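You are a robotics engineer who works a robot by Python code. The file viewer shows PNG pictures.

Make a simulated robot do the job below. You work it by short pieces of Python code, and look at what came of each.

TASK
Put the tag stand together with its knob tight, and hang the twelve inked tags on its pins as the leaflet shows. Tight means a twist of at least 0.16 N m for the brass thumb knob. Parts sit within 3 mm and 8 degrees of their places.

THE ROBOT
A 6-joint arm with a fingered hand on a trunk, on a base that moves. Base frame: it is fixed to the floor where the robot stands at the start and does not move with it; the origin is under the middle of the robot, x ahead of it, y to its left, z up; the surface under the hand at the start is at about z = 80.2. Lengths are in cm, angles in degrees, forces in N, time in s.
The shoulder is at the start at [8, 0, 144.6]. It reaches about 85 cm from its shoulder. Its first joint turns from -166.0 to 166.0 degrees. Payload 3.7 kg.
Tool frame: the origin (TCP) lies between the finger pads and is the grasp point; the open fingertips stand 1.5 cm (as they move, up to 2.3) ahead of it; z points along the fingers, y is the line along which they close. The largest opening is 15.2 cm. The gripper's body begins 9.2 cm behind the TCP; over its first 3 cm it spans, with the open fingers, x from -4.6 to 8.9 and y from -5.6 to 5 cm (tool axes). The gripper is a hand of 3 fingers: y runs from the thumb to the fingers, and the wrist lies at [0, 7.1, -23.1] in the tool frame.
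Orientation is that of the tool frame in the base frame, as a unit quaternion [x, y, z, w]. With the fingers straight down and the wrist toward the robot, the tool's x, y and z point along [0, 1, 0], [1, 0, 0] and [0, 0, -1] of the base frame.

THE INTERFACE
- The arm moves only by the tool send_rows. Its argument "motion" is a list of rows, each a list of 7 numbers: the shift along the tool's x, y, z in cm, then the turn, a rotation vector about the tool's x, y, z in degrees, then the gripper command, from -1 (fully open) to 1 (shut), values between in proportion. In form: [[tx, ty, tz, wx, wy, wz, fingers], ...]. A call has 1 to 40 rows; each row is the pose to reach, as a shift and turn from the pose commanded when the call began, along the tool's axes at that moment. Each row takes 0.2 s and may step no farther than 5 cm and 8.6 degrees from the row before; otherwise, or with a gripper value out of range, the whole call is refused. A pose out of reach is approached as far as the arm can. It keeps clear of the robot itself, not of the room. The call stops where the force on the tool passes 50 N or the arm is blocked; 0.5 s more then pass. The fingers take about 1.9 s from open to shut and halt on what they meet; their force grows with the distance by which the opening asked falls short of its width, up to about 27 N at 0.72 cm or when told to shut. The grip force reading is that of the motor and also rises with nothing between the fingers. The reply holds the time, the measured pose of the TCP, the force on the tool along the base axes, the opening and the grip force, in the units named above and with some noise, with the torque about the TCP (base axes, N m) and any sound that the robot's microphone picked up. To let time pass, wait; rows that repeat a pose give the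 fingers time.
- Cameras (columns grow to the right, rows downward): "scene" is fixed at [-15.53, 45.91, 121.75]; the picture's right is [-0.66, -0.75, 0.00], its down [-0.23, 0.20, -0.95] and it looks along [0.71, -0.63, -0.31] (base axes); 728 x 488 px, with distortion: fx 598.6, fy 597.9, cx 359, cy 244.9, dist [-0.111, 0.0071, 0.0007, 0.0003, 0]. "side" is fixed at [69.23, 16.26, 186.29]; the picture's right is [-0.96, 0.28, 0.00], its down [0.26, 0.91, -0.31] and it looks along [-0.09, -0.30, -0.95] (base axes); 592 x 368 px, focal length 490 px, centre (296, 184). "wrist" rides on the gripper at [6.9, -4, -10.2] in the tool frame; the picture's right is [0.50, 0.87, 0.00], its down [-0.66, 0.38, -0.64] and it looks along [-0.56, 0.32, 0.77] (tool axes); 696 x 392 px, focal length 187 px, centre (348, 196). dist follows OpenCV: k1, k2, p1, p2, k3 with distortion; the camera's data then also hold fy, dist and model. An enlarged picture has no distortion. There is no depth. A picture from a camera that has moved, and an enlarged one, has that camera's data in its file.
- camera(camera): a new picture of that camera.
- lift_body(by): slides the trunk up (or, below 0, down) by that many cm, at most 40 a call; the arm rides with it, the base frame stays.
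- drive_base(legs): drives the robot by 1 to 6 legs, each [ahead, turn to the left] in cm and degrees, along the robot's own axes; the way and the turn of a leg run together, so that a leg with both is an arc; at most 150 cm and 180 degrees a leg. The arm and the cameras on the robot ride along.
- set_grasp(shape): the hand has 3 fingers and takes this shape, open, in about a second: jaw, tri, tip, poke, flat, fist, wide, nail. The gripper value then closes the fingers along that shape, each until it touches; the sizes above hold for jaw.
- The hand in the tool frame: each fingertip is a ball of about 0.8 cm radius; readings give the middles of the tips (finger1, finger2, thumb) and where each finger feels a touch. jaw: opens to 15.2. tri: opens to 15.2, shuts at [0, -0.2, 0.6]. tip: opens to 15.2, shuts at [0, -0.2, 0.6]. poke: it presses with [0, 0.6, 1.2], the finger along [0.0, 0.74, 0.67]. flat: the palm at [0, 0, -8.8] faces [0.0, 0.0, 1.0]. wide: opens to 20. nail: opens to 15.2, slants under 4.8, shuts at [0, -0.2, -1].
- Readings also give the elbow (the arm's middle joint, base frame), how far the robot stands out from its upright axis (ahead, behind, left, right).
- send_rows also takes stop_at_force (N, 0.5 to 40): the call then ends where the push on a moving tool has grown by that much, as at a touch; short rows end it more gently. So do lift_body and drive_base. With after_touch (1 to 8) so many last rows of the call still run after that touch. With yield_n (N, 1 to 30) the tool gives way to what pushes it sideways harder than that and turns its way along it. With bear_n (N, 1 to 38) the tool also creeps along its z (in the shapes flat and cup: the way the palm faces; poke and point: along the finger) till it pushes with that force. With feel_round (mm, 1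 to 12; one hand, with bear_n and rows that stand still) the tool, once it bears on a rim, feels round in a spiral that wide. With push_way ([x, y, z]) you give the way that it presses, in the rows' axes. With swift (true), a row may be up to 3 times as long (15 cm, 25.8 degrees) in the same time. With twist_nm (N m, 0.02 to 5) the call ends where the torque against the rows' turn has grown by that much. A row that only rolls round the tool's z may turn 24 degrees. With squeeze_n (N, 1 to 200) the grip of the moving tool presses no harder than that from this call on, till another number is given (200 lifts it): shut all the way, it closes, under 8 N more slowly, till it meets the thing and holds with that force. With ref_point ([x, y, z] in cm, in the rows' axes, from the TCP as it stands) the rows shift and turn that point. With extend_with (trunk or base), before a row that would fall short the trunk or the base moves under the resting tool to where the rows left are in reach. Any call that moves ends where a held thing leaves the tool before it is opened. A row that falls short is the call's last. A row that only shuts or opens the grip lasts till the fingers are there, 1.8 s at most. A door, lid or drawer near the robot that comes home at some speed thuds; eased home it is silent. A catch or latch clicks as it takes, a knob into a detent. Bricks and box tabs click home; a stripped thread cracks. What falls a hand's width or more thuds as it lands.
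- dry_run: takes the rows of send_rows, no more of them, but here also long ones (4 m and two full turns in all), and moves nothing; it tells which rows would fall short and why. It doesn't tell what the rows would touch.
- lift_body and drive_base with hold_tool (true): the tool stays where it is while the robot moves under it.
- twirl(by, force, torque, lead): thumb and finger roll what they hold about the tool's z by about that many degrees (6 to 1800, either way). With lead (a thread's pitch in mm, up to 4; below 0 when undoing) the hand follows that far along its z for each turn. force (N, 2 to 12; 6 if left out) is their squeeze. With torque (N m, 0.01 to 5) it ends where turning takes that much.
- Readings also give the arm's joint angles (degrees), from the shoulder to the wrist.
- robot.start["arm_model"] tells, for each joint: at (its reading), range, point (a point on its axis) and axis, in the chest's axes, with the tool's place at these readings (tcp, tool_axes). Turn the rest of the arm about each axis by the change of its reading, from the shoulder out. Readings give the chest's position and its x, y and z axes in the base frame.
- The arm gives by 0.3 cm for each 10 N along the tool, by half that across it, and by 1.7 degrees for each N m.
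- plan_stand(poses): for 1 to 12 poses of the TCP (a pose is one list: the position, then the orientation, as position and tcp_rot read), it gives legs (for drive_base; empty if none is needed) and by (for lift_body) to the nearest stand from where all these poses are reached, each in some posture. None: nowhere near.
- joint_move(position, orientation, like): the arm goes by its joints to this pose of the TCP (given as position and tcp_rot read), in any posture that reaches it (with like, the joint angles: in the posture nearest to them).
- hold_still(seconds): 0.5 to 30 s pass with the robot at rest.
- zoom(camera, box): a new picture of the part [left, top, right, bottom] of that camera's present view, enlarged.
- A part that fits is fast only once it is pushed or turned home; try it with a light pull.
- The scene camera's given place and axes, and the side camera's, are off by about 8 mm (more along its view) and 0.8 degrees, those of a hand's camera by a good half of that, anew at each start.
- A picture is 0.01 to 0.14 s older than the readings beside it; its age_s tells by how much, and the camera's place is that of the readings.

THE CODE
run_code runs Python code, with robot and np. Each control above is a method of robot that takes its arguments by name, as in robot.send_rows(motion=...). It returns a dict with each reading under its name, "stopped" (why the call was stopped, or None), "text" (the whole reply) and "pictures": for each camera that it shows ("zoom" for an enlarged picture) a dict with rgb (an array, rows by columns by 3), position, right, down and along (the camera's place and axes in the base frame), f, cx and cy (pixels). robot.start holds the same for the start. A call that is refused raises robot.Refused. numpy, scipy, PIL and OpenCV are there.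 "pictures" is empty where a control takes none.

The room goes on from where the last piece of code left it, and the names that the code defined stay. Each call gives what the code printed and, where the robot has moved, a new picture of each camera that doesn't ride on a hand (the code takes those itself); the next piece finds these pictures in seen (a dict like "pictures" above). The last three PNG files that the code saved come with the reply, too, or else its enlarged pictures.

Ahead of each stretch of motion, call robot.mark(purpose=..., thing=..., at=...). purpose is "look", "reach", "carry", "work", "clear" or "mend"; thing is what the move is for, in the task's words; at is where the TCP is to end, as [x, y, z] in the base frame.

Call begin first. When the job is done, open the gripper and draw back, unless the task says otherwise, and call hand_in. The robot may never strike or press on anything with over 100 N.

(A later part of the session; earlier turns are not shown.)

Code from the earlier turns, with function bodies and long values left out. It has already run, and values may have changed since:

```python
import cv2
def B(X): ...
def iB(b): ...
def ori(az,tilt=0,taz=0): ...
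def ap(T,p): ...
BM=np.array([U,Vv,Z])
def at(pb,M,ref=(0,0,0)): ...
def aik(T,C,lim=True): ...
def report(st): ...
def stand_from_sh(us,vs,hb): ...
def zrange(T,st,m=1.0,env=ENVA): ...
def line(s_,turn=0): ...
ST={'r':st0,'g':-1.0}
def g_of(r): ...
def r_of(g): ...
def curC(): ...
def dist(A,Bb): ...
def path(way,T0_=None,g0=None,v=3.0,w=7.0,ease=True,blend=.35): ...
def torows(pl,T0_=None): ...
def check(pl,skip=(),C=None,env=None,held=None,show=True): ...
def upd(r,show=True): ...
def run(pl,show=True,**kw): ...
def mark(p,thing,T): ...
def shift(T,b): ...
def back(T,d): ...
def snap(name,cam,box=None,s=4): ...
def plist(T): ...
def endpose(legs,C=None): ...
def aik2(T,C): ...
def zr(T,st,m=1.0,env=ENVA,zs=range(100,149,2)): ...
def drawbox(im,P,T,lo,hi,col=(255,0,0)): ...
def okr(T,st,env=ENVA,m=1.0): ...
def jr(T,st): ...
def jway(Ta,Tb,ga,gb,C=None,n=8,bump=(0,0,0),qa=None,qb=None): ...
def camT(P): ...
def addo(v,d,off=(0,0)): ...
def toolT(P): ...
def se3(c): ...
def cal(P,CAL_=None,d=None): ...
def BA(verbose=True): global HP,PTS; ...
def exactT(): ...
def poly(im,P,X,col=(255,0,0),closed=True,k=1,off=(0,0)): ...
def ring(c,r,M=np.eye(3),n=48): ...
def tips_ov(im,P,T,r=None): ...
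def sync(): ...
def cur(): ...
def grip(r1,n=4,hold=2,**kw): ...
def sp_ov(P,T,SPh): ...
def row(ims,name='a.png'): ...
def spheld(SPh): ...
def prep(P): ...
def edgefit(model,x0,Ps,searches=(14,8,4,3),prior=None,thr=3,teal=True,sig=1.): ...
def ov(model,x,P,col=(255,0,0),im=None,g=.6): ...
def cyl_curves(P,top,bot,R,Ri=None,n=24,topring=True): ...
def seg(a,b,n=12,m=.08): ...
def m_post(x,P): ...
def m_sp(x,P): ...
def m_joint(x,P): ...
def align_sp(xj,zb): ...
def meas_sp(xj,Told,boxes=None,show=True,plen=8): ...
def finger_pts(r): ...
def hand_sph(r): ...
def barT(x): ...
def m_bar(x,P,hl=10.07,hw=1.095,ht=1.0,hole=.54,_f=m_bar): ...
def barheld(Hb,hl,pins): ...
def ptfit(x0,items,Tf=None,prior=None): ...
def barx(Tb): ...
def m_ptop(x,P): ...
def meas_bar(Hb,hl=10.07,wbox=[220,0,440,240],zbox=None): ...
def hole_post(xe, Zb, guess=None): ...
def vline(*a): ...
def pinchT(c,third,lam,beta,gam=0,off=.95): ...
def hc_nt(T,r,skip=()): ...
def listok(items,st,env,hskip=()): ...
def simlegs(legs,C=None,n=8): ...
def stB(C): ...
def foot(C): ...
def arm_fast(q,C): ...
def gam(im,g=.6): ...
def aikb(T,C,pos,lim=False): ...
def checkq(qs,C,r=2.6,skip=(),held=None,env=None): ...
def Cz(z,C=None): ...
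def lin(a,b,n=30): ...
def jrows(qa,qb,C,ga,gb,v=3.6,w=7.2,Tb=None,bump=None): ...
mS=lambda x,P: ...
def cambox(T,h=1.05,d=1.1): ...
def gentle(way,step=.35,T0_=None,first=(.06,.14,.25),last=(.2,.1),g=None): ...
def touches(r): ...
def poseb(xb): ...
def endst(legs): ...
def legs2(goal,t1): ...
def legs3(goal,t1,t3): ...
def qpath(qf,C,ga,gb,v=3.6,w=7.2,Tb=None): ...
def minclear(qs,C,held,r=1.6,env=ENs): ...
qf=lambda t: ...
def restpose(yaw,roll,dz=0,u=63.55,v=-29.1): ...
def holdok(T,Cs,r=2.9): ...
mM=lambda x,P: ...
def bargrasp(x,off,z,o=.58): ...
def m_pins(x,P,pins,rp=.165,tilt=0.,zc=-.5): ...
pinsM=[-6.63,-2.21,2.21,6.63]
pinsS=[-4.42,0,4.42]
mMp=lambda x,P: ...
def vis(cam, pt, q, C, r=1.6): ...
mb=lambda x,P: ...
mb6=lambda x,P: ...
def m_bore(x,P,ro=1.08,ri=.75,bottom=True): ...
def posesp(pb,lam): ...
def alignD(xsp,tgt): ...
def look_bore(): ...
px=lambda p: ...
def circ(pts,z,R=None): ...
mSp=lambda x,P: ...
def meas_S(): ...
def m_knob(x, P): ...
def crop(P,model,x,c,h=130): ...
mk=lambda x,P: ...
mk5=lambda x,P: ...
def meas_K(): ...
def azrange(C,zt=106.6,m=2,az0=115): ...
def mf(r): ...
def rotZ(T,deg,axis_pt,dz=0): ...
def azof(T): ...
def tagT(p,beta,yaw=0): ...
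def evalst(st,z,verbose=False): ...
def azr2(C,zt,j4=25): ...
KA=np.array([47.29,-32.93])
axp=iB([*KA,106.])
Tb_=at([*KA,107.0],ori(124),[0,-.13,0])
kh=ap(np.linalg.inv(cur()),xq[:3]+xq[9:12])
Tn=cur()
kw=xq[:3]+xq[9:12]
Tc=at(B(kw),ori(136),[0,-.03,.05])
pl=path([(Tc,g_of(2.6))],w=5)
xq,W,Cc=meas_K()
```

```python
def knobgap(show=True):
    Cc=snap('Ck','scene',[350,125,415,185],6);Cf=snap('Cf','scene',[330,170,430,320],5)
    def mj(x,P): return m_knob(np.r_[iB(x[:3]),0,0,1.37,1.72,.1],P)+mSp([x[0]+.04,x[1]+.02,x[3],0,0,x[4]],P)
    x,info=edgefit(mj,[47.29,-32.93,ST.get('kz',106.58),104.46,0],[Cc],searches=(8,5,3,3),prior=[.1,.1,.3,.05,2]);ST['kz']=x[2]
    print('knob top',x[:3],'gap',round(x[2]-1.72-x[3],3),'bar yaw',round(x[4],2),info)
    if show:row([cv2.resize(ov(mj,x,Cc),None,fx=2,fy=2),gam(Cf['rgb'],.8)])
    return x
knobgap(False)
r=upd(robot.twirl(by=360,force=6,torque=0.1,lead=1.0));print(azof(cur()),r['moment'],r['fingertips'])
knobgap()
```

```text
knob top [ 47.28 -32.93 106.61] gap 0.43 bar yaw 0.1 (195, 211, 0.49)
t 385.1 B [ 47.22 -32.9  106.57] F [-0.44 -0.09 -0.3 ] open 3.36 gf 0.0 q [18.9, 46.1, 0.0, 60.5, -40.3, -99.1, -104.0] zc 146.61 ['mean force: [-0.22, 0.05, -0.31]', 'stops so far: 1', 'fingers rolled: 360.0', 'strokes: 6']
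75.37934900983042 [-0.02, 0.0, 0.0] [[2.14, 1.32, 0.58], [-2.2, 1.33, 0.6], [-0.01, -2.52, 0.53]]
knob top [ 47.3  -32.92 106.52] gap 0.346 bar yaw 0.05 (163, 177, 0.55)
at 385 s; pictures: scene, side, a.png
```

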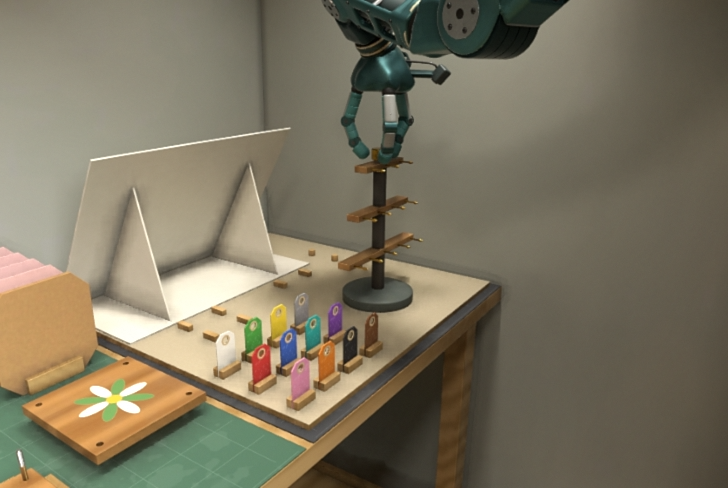

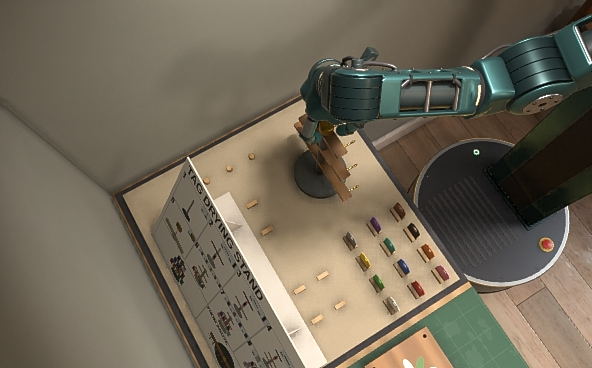

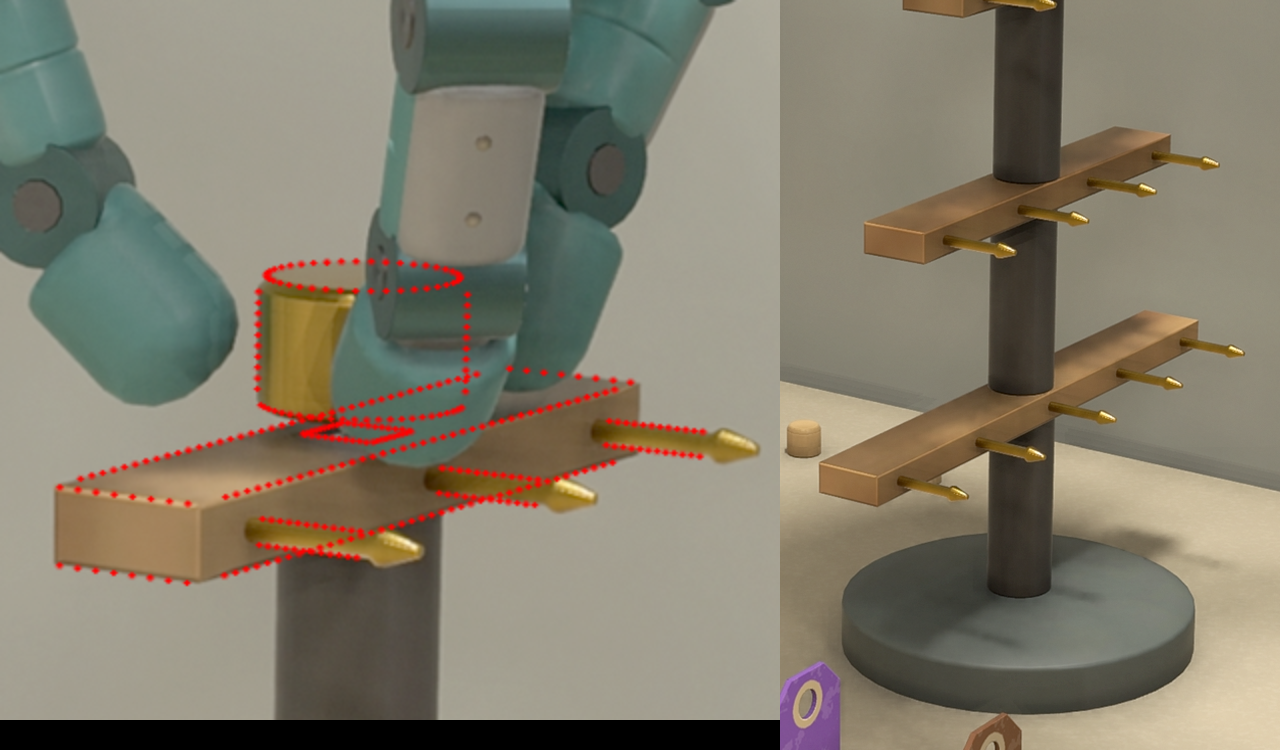

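```python
def knob_in_hand(show=False):
    W=snap('Wk','wrist',[310,150,385,225],6);Tn=cur();z=ST['kz']
    mk2=lambda x,P:m_knob(np.r_[iB([x[0],x[1],z]),0,0,1.37,1.72,.1],P)
    x,info=edgefit(mk2,[47.29,-32.92],[W],searches=(12,6,3,3),prior=[.3,.3])
    if show:row([ov(mk2,x,W)],'b.png')
    return x-B(Tn[:3,3])[:2],info
print(knob_in_hand(True),B(cur()[:3,3]))
def roll(a_total,step,g,dz=0,dxy=(0,0),**kw):
    n=int(np.ceil(abs(a_total)/step+1.2));sp=np.ones(n);sp[0]=.5;sp[-1]=.35;sp[-2]=.75;t=np.cumsum(sp)/sp.sum()
    rows=[[0,0,float(dz*s),0,0,float(a_total*s),float(g)] for s in t]
    r=robot.send_rows(motion=rows,**kw);ST['g']=g;ST['r']=r;return r
def fingers(r_,**kw):
    r=robot.send_rows(motion=[[0,0,0,0,0,0,g_of(r_)]],**kw);ST['g']=g_of(r_);ST['r']=r;return r
def rep(r,tag=''): print(tag,'t',r['time_s'],'az',round(azof(cur()),1),'B',B(np.array(r['position'])),'F',np.array(r['contact_force'])@BM.T,'M',r['moment'],'gf',r['grasp_force'],'r',np.hypot(*np.array(r['fingertips'])[:,:2].T),r['stopped'],[l for l in r['text'].split('\n') if 'sound' in l or 'heard' in l])
ST['g']=g_of(2.65)
r=roll(-(138-azof(cur())),16,g_of(2.75));rep(r,'back');print(knob_in_hand())
r=fingers(1.3,squeeze_n=8);rep(r,'shut')
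r=roll(96,11,ST['g'],twist_nm=.1);rep(r,'turn')
r=upd(robot.hold_still(seconds=.5),False);print(mf(r))
knobgap()
```

```text
(array([0.03, 0.03]), (40, 46, 0.64)) [ 47.2  -33.04 106.52]
back t 386.8 az 137.8 B [ 47.18 -32.9  106.52] F [0.55 0.89 0.6 ] M [0.0, -0.03, -0.03] gf 0.0 r [2.81 2.77 2.82] None []
(array([0.02, 0.05]), (42, 53, 0.63))
shut t 387.9 az 137.8 B [ 47.2  -33.02 106.34] F [-0.69 -0.64 -0.3 ] M [-0.05, 0.0, 0.05] gf 8.2 r [2.03 2.06 1.81] None []
turn t 390.8 az 42.1 B [ 47.13 -32.97 106.44] F [-0.34  1.03 -1.3 ] M [0.04, 0.04, 0.02] gf 8.3 r [2.03 2.06 1.81] None []
[-0.99  0.44 -1.41]
knob top [ 47.31 -32.94 106.49] gap 0.29 bar yaw 0.19 (173, 178, 0.53)
at 391 s; pictures: scene, side, b.png, a.png
```

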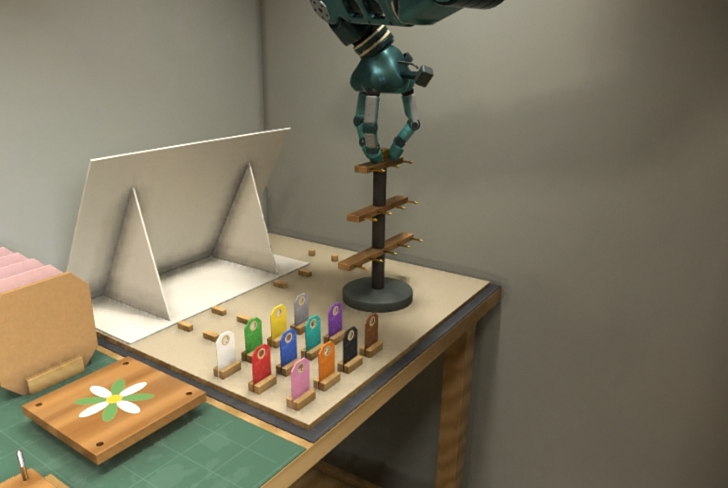

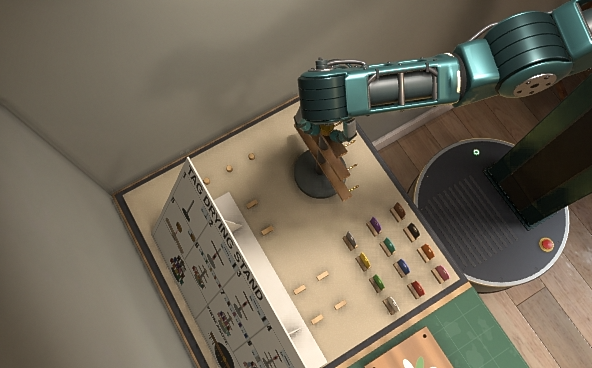

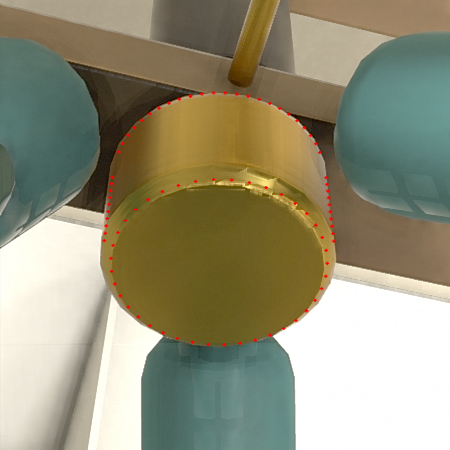

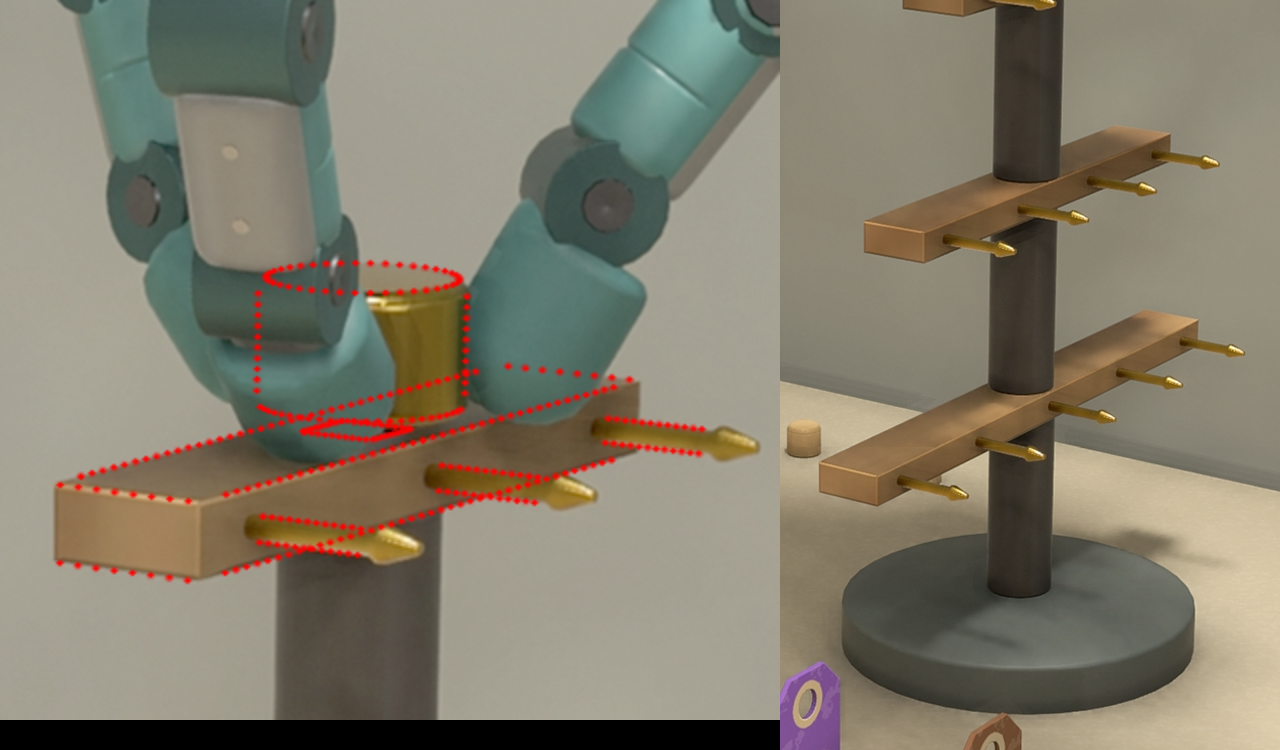

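```python
def stroke(tw=.09,sq=8):
    r=fingers(2.75)
    r=roll(-(138-azof(cur())),17,g_of(2.75),dz=-.025)
    if r['stopped']:rep(r,'back');return r
    r=fingers(1.3,squeeze_n=sq)
    r=roll(96,11,ST['g'],dz=.035,twist_nm=tw);rep(r,'turn');return r
for i in range(6):
    r=stroke()
    if r['stopped'] or np.linalg.norm(r['contact_force'])>4.5:break
r=upd(robot.hold_still(seconds=.5),False);print(mf(r))
knobgap()
```

```text
turn t 398.9 az 41.8 B [ 47.25 -33.   106.36] F [-2.06  2.32 -0.1 ] M [0.02, 0.05, 0.02] gf 7.8 r [1.84 1.93 1.93] None []
turn t 406.8 az 41.8 B [ 47.06 -33.05 106.31] F [ 0.45 -0.64 -1.9 ] M [-0.03, -0.01, 0.03] gf 8.0 r [1.96 1.89 1.87] None []
turn t 414.6 az 41.9 B [ 47.05 -33.04 106.3 ] F [ 0.61 -1.2   0.7 ] M [-0.03, -0.02, 0.0] gf 7.9 r [1.86 1.98 1.85] None []
turn t 422.3 az 42.0 B [ 47.16 -33.01 106.34] F [-1.4   1.73 -0.3 ] M [-0.02, 0.01, 0.01] gf 5.8 r [2.01 1.97 1.98] None []
turn t 429.9 az 42.1 B [ 47.13 -32.99 106.23] F [0.7  1.05 0.  ] M [-0.01, 0.0, 0.02] gf 8.4 r [1.99 2.11 1.9 ] None []
turn t 437.6 az 42.1 B [ 47.21 -33.09 106.36] F [-0.72  0.4   0.8 ] M [0.0, 0.02, -0.04] gf 8.2 r [1.99 1.96 1.91] None []
[ 0.13 -0.36  0.1 ]
knob top [ 47.3  -32.94 106.33] gap 0.131 bar yaw 0.06 (159, 168, 0.51)
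at 438 s; pictures: scene, side, a.png
```

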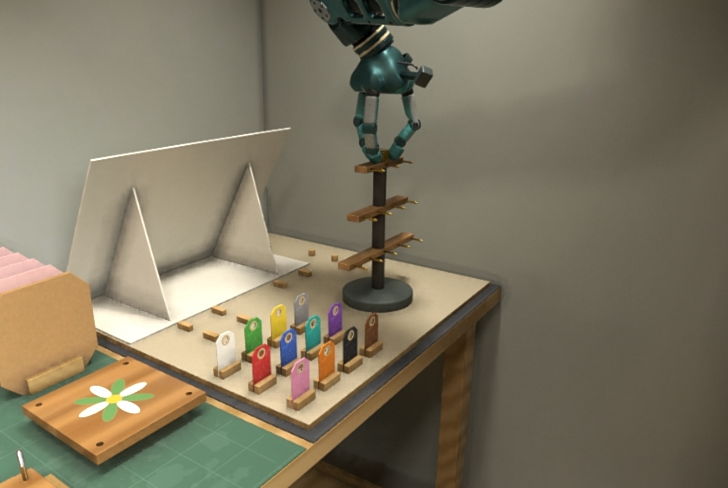

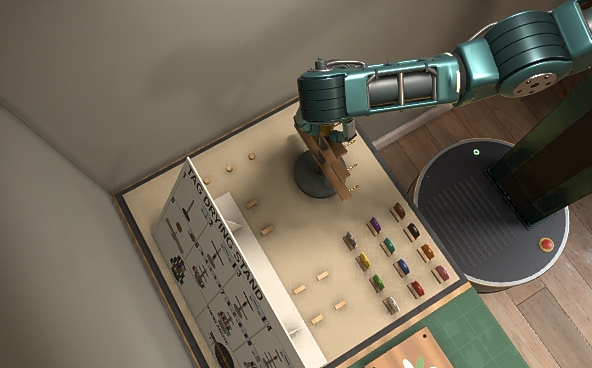

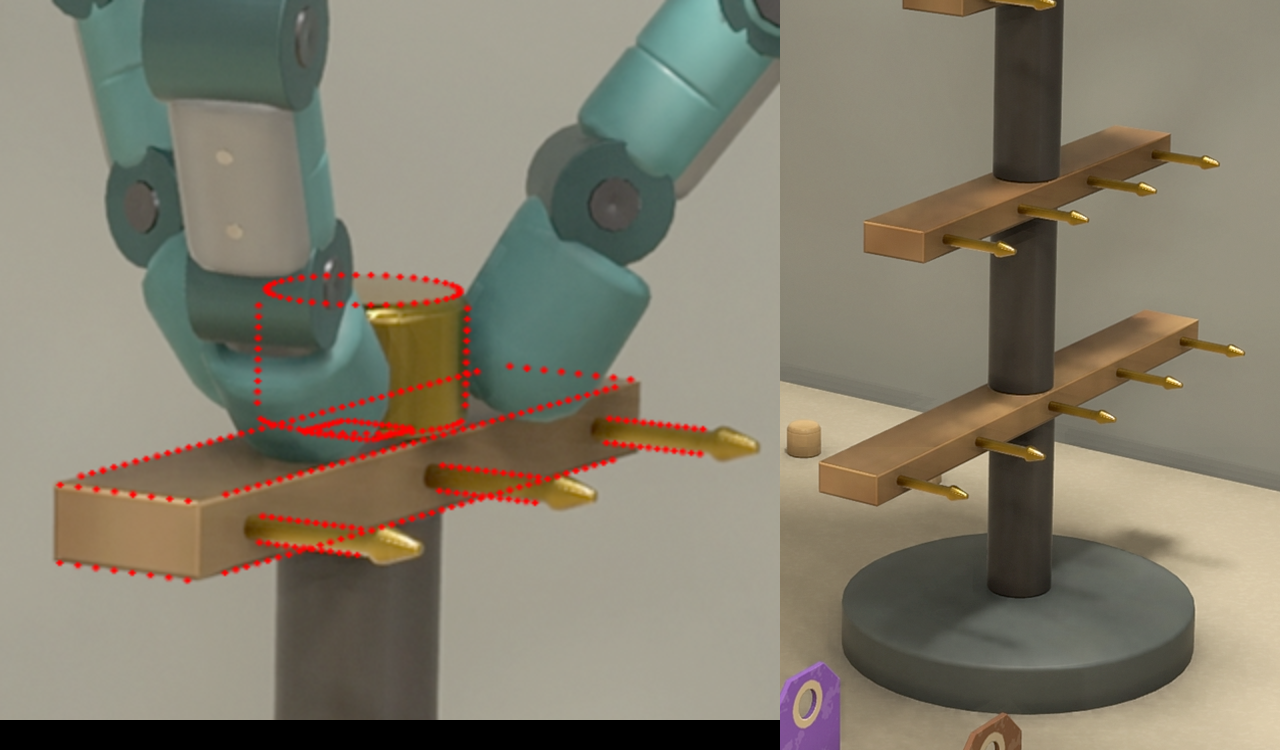

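```python
def stroke(tw=.08,sq=8,step=9):
    r=fingers(2.75)
    r=roll(-(138-azof(cur())),17,g_of(2.75),dz=-.03)
    if r['stopped']:rep(r,'back');return r
    r=fingers(1.3,squeeze_n=sq)
    r=roll(96,step,ST['g'],dz=.035,twist_nm=tw);rep(r,'turn');return r
for i in range(7):
    r=stroke(step=11 if i<3 else 8)
    x=knobgap(False)
    if r['stopped'] or np.linalg.norm(r['contact_force'])>5 or abs(x[4])>1.5 or abs(r['moment'][2])>.08:break
r=upd(robot.hold_still(seconds=.5),False);print(mf(r),r['moment'])
knobgap()
```

```text
turn t 445.8 az 41.6 B [ 47.21 -33.06 106.38] F [1.13 0.73 1.1 ] M [0.01, -0.01, 0.07] gf 5.5 r [1.95 1.98 1.92] None []
knob top [ 47.3  -32.94 106.31] gap 0.107 bar yaw 0.02 (168, 175, 0.52)
turn t 452.8 az 42.0 B [ 47.12 -33.01 106.31] F [-0.48  0.13  0.6 ] M [-0.03, 0.0, 0.05] gf 7.9 r [1.98 2.02 1.77] None []
knob top [ 47.31 -32.94 106.28] gap 0.085 bar yaw 0.07 (154, 161, 0.55)
turn t 459.8 az 41.9 B [ 47.12 -33.12 106.31] F [ 0.17  0.99 -1.  ] M [-0.01, 0.0, 0.03] gf 8.2 r [1.96 1.97 1.88] None []
knob top [ 47.29 -32.94 106.25] gap 0.051 bar yaw 0.13 (164, 171, 0.53)
turn t 468.6 az 41.9 B [ 47.14 -33.02 106.45] F [2.45 0.99 0.3 ] M [0.02, -0.05, 0.04] gf 8.3 r [1.95 1.95 1.95] None []
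knob top [ 47.3  -32.95 106.23] gap 0.035 bar yaw -0.47 (160, 167, 0.48)
turn t 476.7 az 68.8 B [ 47.26 -33.1  106.4 ] F [0.59 0.25 0.7 ] M [0.02, 0.03, 0.02] gf 8.4 r [1.99 1.93 2.06] stopped in row 11: the torque grew by the amount asked; the commanded pose is now the measured one []
knob top [ 47.27 -32.96 106.21] gap 0.031 bar yaw -3.34 (151, 157, 0.51)
[-0.11  0.16 -0.01] [-0.02, 0.03, 0.05]
knob top [ 47.27 -32.95 106.21] gap 0.028 bar yaw -3.36 (152, 163, 0.53)
at 477 s; pictures: scene, side, a.png
```

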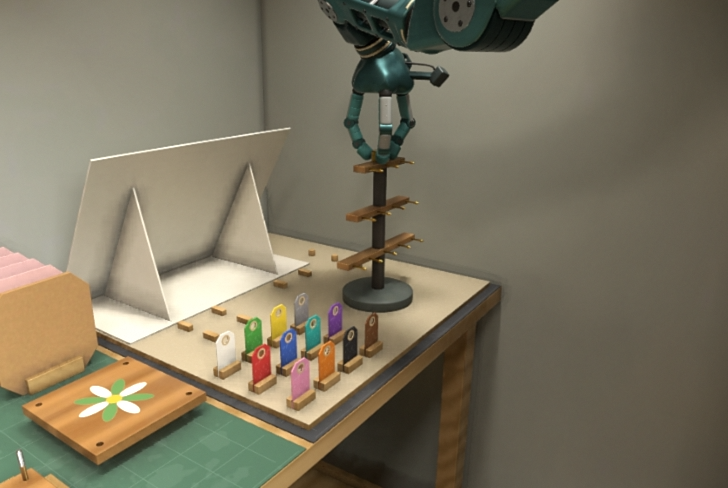

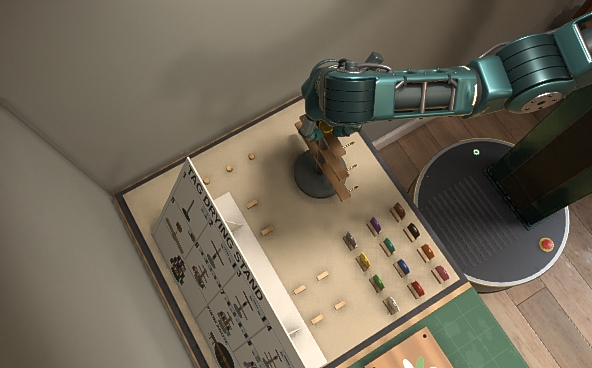

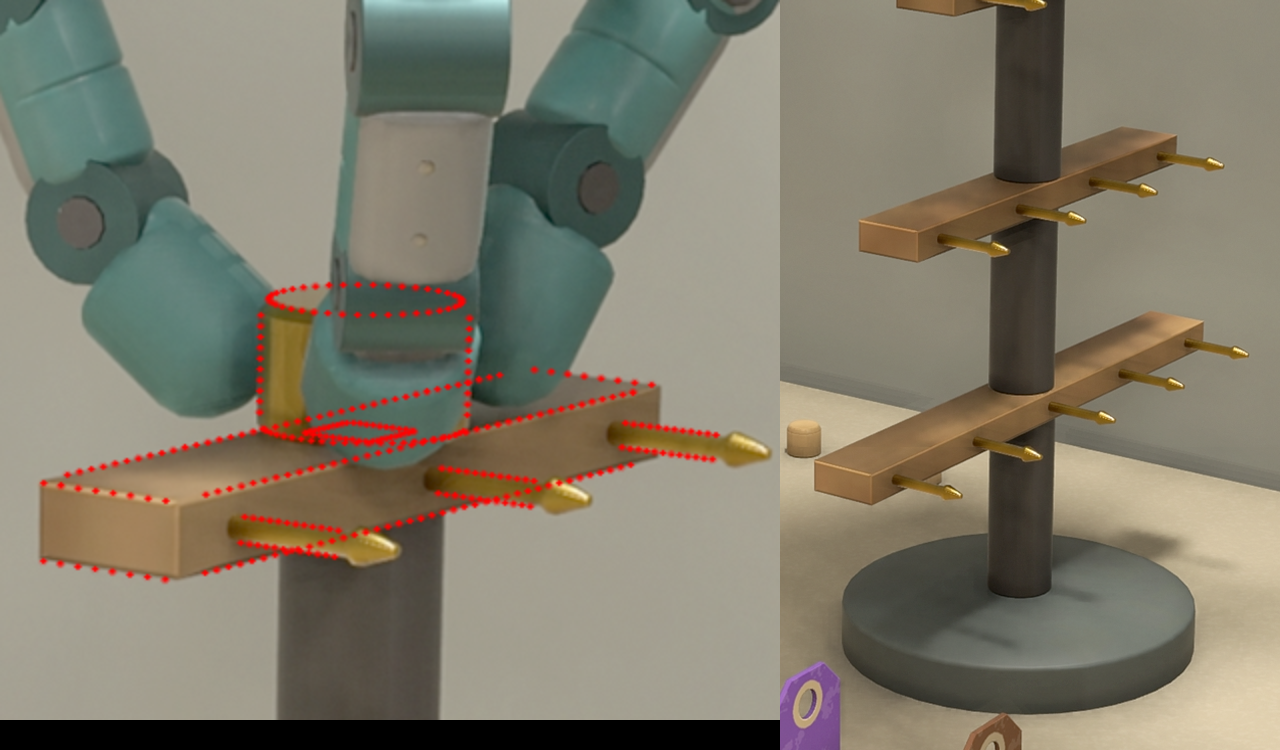

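```python
pinsL=[-8.84,-4.42,0,4.42,8.84]
BARS={'L':(10.07,pinsL,90.05),'M':(7.83,pinsM,97.22),'S':(5.61,pinsS,104.46)}
def m_barn(k):
    hl,pins,z=BARS[k]
    def m(x,P):
        cs=m_bar(x,P,hl);cs=[c for c in cs if len(c)!=10];return cs+m_pins(x,P,pins)
    return m
XB={k:np.array([47.31,-32.92,BARS[k][2],0,0,-1.]) for k in BARS}
def meas_bars(show=False,side=False):
    Cc=snap('Cs','scene',[330,145,430,280],6);Vs=[Cc];im=None
    if side:Vs.append(snap('Ss','side',[285,95,370,210],6))
    for k in BARS:
        XB[k],info=edgefit(m_barn(k),XB[k],Vs,searches=(8,5,3,3),prior=[.05,.05,.1,1,1,3]);print(k,XB[k],info)
        if show:im=ov(m_barn(k),XB[k],Cc,im=im)
    if show:row([im]+([gam(Vs[1]['rgb'],.8)] if side else []))
meas_bars(True)
def meanM(n=4):
    M=[];F=[]
    for i in range(n):
        r=robot.hold_still(seconds=.5);M.append(r['moment']);F.append(mf(r))
    ST['r']=r;print('M',np.mean(M,0).round(3),'Mz',[m[2] for m in M],'F',np.mean(F,0).round(2),'gf',r['grasp_force'],'az',round(azof(cur()),1),'z',r['position'][2],r.get('touch'));return np.mean(M,0)
r=fingers(.8,squeeze_n=24);rep(r,'firm');meanM(2)
```

```text
L [ 47.31 -33.16  90.04  -0.01  -1.14  -1.67] (195, 201, 0.56)
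M [ 47.31 -33.01  97.26   0.11  -0.31  -0.87] (141, 175, 0.47)
S [ 47.31 -32.92 104.46   0.06  -0.32  -2.9 ] (124, 132, 0.45)
firm t 477.9 az 68.8 B [ 47.12 -33.1  106.2 ] F [-1.66  0.76 -0.6 ] M [0.0, -0.05, 0.03] gf 23.8 r [1.87 1.91 1.87] None []
M [-0.02 -0.04  0.08] Mz [0.09, 0.07] F [-0.45  1.02 -0.1 ] gf 23.6 az 68.8 z 106.21 [[1.17, 0.64, 0.37], [-1.25, 0.61, 0.48], [-0.08, -1.38, 0.39]]
at 479 s; pictures: scene, side, a.png
```

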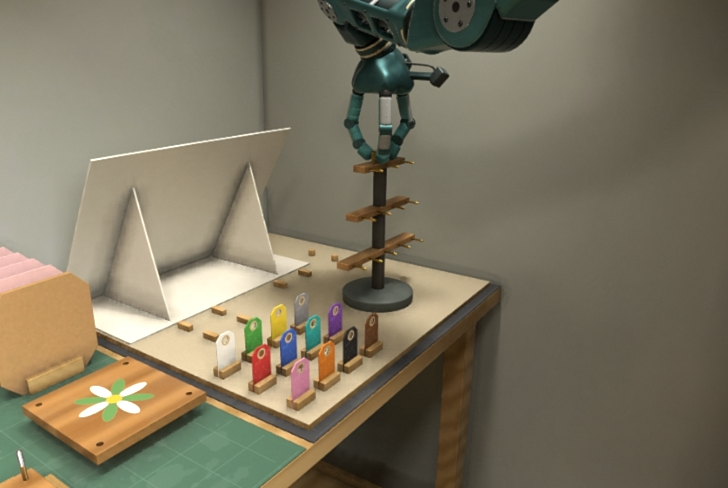

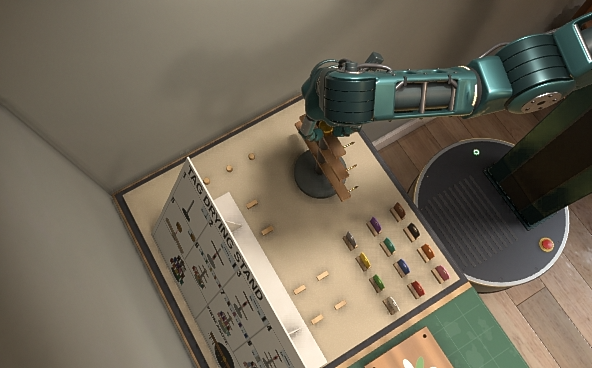

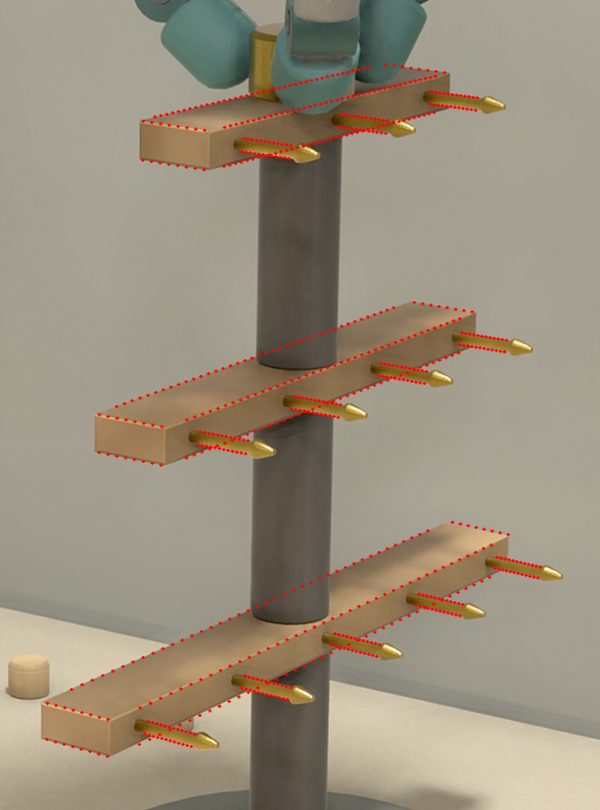

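```python
g=ST['g']
r=robot.send_rows(motion=[[0,0,0,0,0,0,g]]*6,bear_n=9);ST['r']=r;rep(r,'press');print(mf(r))
r=robot.send_rows(motion=[[0,0,0,0,0,float(a),g] for a in np.arange(1,10.1,1.)],bear_n=9,twist_nm=.16);ST['r']=r;rep(r,'turn')
meanM(3);meas_bars();knobgap()
```

```text
press t 480.6 az 68.7 B [ 47.25 -33.17 106.12] F [-1.62  2.41  8.7 ] M [0.01, 0.02, 0.11] gf 24.2 r [1.87 1.91 1.87] None []
[-1.07  1.38  6.39]
turn t 483.2 az 58.9 B [ 47.28 -33.17 106.1 ] F [-1.33  1.19  8.1 ] M [0.02, 0.0, 0.11] gf 23.8 r [1.87 1.91 1.87] None []
M [-0.02 -0.    0.08] Mz [0.09, 0.08, 0.08] F [-1.25  1.24  9.16] gf 23.9 az 58.9 z 106.1 [[1.26, 0.65, 0.3], [-1.15, 0.48, 0.39], [0.07, -1.46, 0.43]]
L [ 47.31 -33.15  90.05  -0.09  -1.16  -2.5 ] (196, 202, 0.59)
M [ 47.32 -33.01  97.25   0.09  -0.38  -2.5 ] (149, 181, 0.5)
S [ 47.31 -32.92 104.46   0.08  -0.42  -4.94] (120, 131, 0.46)
knob top [ 47.29 -32.94 106.22] gap 0.042 bar yaw -5.42 (133, 143, 0.53)
at 485 s; pictures: scene, side, a.png
```

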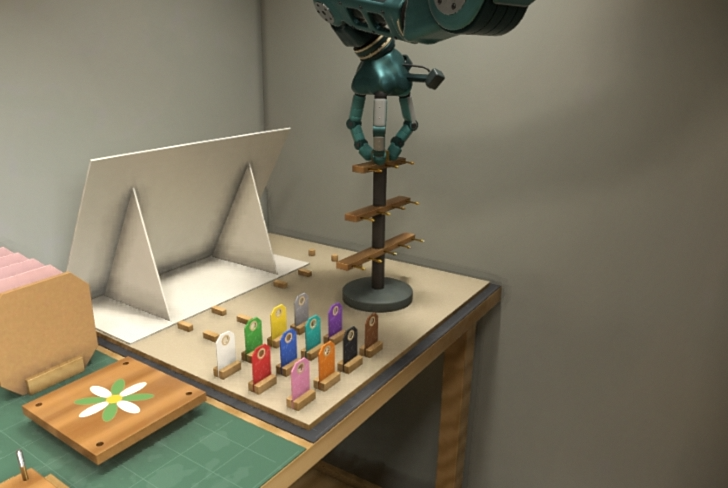

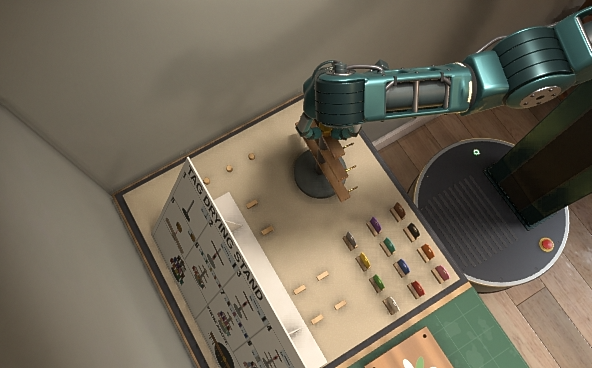

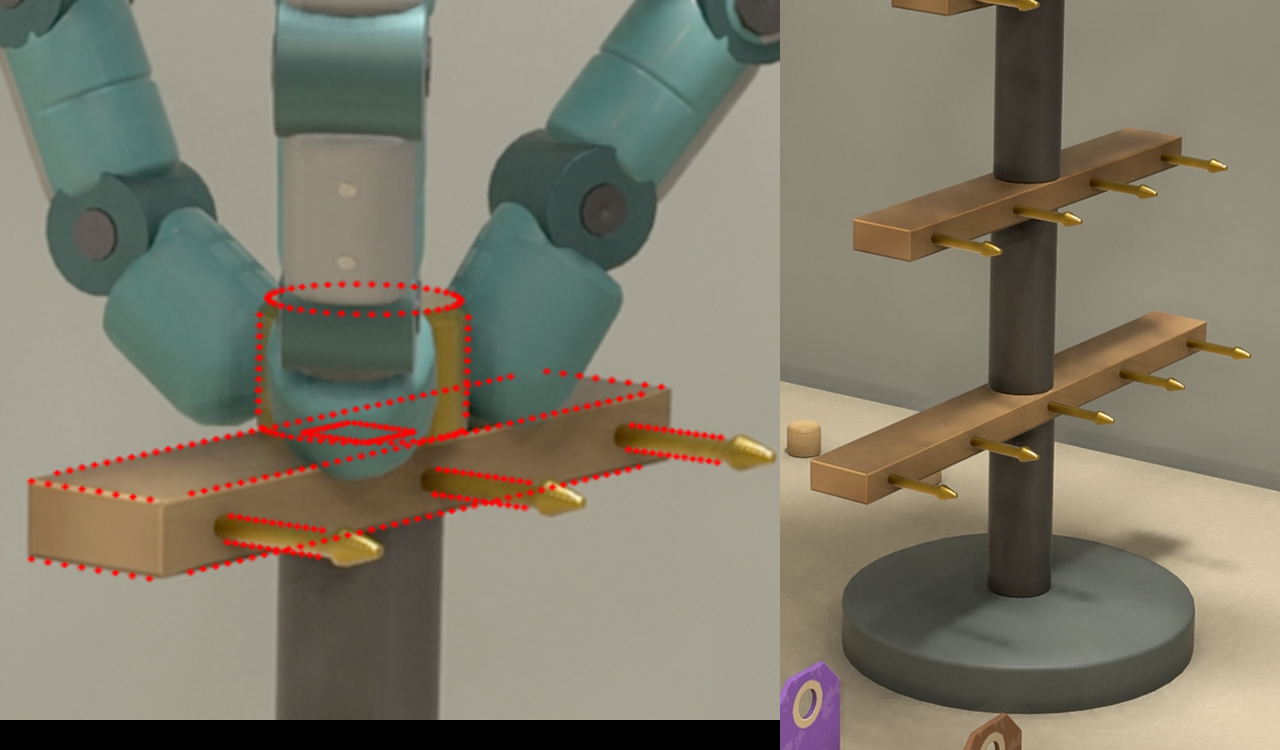

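```python
r=robot.send_rows(motion=[[0,0,-.12,0,0,0,ST['g']],[0,0,-.25,0,0,0,ST['g']]]);ST['r']=r;rep(r,'ease')
r=fingers(2.75)
print(knob_in_hand(),B(cur()[:3,3]))
Tc=at([47.24,-33.0,106.42],ori(134));pl=path([(Tc,None)],w=8.4);r=run(pl+[pl[-1]],show=False);rep(r,'back');print(knob_in_hand());M0=meanM(2)
r=fingers(.8,squeeze_n=24);rep(r,'firm');g=ST['g']
for k in range(3):
    r=robot.send_rows(motion=[[0,0,0,0,0,float(a),g] for a in np.arange(2.5,20.1,2.5)],bear_n=5,twist_nm=.2 if k==0 else .08);ST['r']=r;rep(r,'turn')
    M=meanM(2);meas_bars()
    if M[2]>.19 or XB['S'][5]<-7.3:break
knobgap()
```

```text
ease t 485.7 az 58.9 B [ 47.26 -33.2  106.11] F [-0.62  1.93  5.1 ] M [0.05, -0.02, 0.0] gf 24.3 r [1.87 1.91 1.87] None []
(array([0.  , 0.07]), (34, 42, 0.64)) [ 47.29 -33.06 106.07]
back t 490.8 az 133.7 B [ 47.41 -32.93 106.04] F [ 4.02  2.22 -0.4 ] M [0.04, -0.03, -0.09] gf 0.0 r [2.62 2.77 2.6 ] None []
(array([-0.2 ,  0.02]), (13, 16, 0.78))
M [ 0.03 -0.02 -0.05] Mz [-0.06, -0.04] F [ 2.99  1.46 -0.15] gf 0.1 az 133.7 z 106.01 [None, [-1.82, 1.62, 1.36], None]
firm t 493.7 az 133.7 B [ 47.31 -32.87 105.77] F [3.45 1.24 0.  ] M [0.05, -0.04, -0.05] gf 24.0 r [2.45 1.64 0.92] None []
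turn t 496.0 az 122.1 B [ 47.25 -33.34 105.83] F [-0.58 -2.12  0.9 ] M [0.03, 0.06, 0.1] gf 24.1 r [2.66 1.44 0.78] stopped in row 6: the torque grew by the amount asked; the commanded pose is now the measured one []
M [-0.03  0.06  0.12] Mz [0.12, 0.11] F [-0.53 -2.66  0.84] gf 23.8 az 122.1 z 105.85 [[1.83, 1.16, 0.55], [-0.76, 0.76, 0.49], [0.41, -0.57, 0.78]]
L [ 47.31 -33.16  89.99  -0.     0.15  -4.45] (86, 93, 0.6)
M [ 47.32 -33.01  97.18  -0.06   0.51  -2.28] (65, 72, 0.55)
S [ 47.31 -32.92 104.41   0.03   1.45  -9.42] (38, 48, 0.55)
knob top [ 47.29 -32.93 106.02] gap -0.104 bar yaw -0.75 (69, 80, 0.62)
at 497 s; pictures: scene, side, a.png
```

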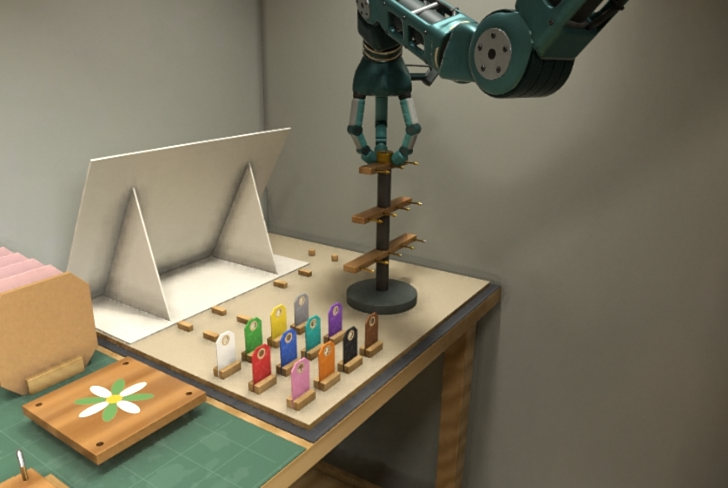

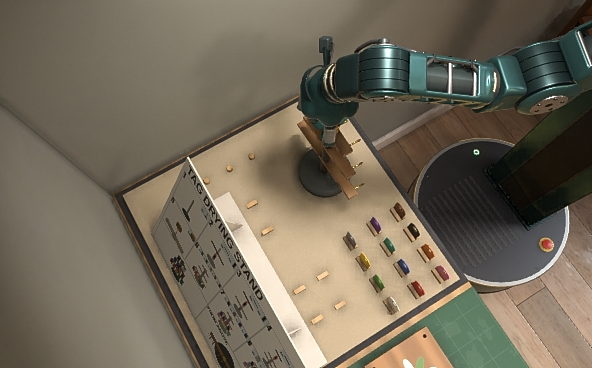

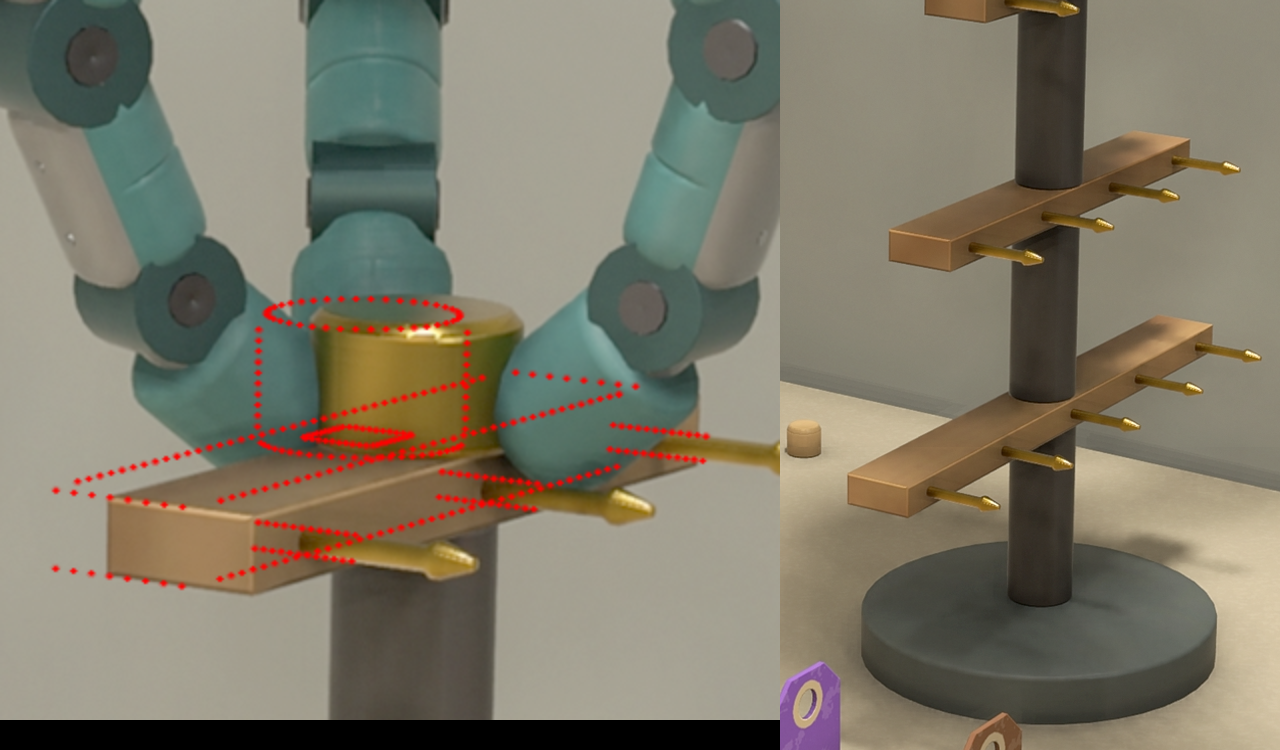

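```python
mark('mend','brass thumb knob',shift(cur(),[-.8,.3,.6]))
r=fingers(3.2);rep(r,'open')
r=robot.send_rows(motion=[[0,0,-.3,0,0,0,ST['g']],[0,0,-.7,0,0,0,ST['g']],[0,0,-.8,0,0,0,ST['g']],[0,0,-.8,0,0,0,ST['g']]]);ST['r']=r;rep(r,'up');print(r.get('touch'))
Cc=snap('Cs','scene',[330,140,435,320],5);S=snap('Ss','side',[285,95,375,210],6);W=snap('Ws','wrist',[230,40,450,260],4)
def m_stand(x,P):
    out=[]
    for i,k in enumerate('LMS'):
        if P['cam']=='wrist' and k!='S':continue
        out+=m_barn(k)(np.r_[x[0],x[1]+{'L':-.12,'M':-.05,'S':0}[k],BARS[k][2],0,0,x[2+i]],P)
    return out
best=None
for du in (-.6,-.9):
  for dv in (-.3,0.,.3):
    for P in (Cc,S,W):P.pop('bc',None)
    x,info=edgefit(m_stand,[47.3+du,-32.92+dv,1,1,-1],[Cc,S,W],searches=(14,8,5,3,3));print(x,info)
    if best is None or info[0]>best[1][0]:best=(x,info)
xst=best[0];row([ov(m_stand,xst,P) for P in (Cc,S,W)])
```

```text
open t 500.1 az 121.9 B [ 47.31 -33.17 105.83] F [ 0.61 -0.06  2.1 ] M [-0.02, 0.09, 0.0] gf 0.0 r [3.51 3.19 3.23] None []
up t 501.3 az 121.9 B [ 47.22 -33.31 106.59] F [-0.51  0.03 -0.3 ] M [-0.01, 0.02, 0.0] gf 0.0 r [3.24 3.19 3.23] None []
None
[ 46.35 -32.81   1.52   2.07   0.57] (762, 896, 0.73)
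[ 46.35 -32.81   1.5    2.11   0.57] (722, 874, 0.72)
[ 46.34 -32.7    1.62   2.14   0.31] (717, 837, 0.68)
[ 46.35 -32.82   1.51   2.08   0.53] (762, 900, 0.73)
[ 46.35 -32.81   1.52   2.13   0.58] (748, 892, 0.74)
[ 46.34 -32.7    1.66   2.24   0.11] (720, 812, 0.68)
at 501 s; pictures: scene, side, a.png
```

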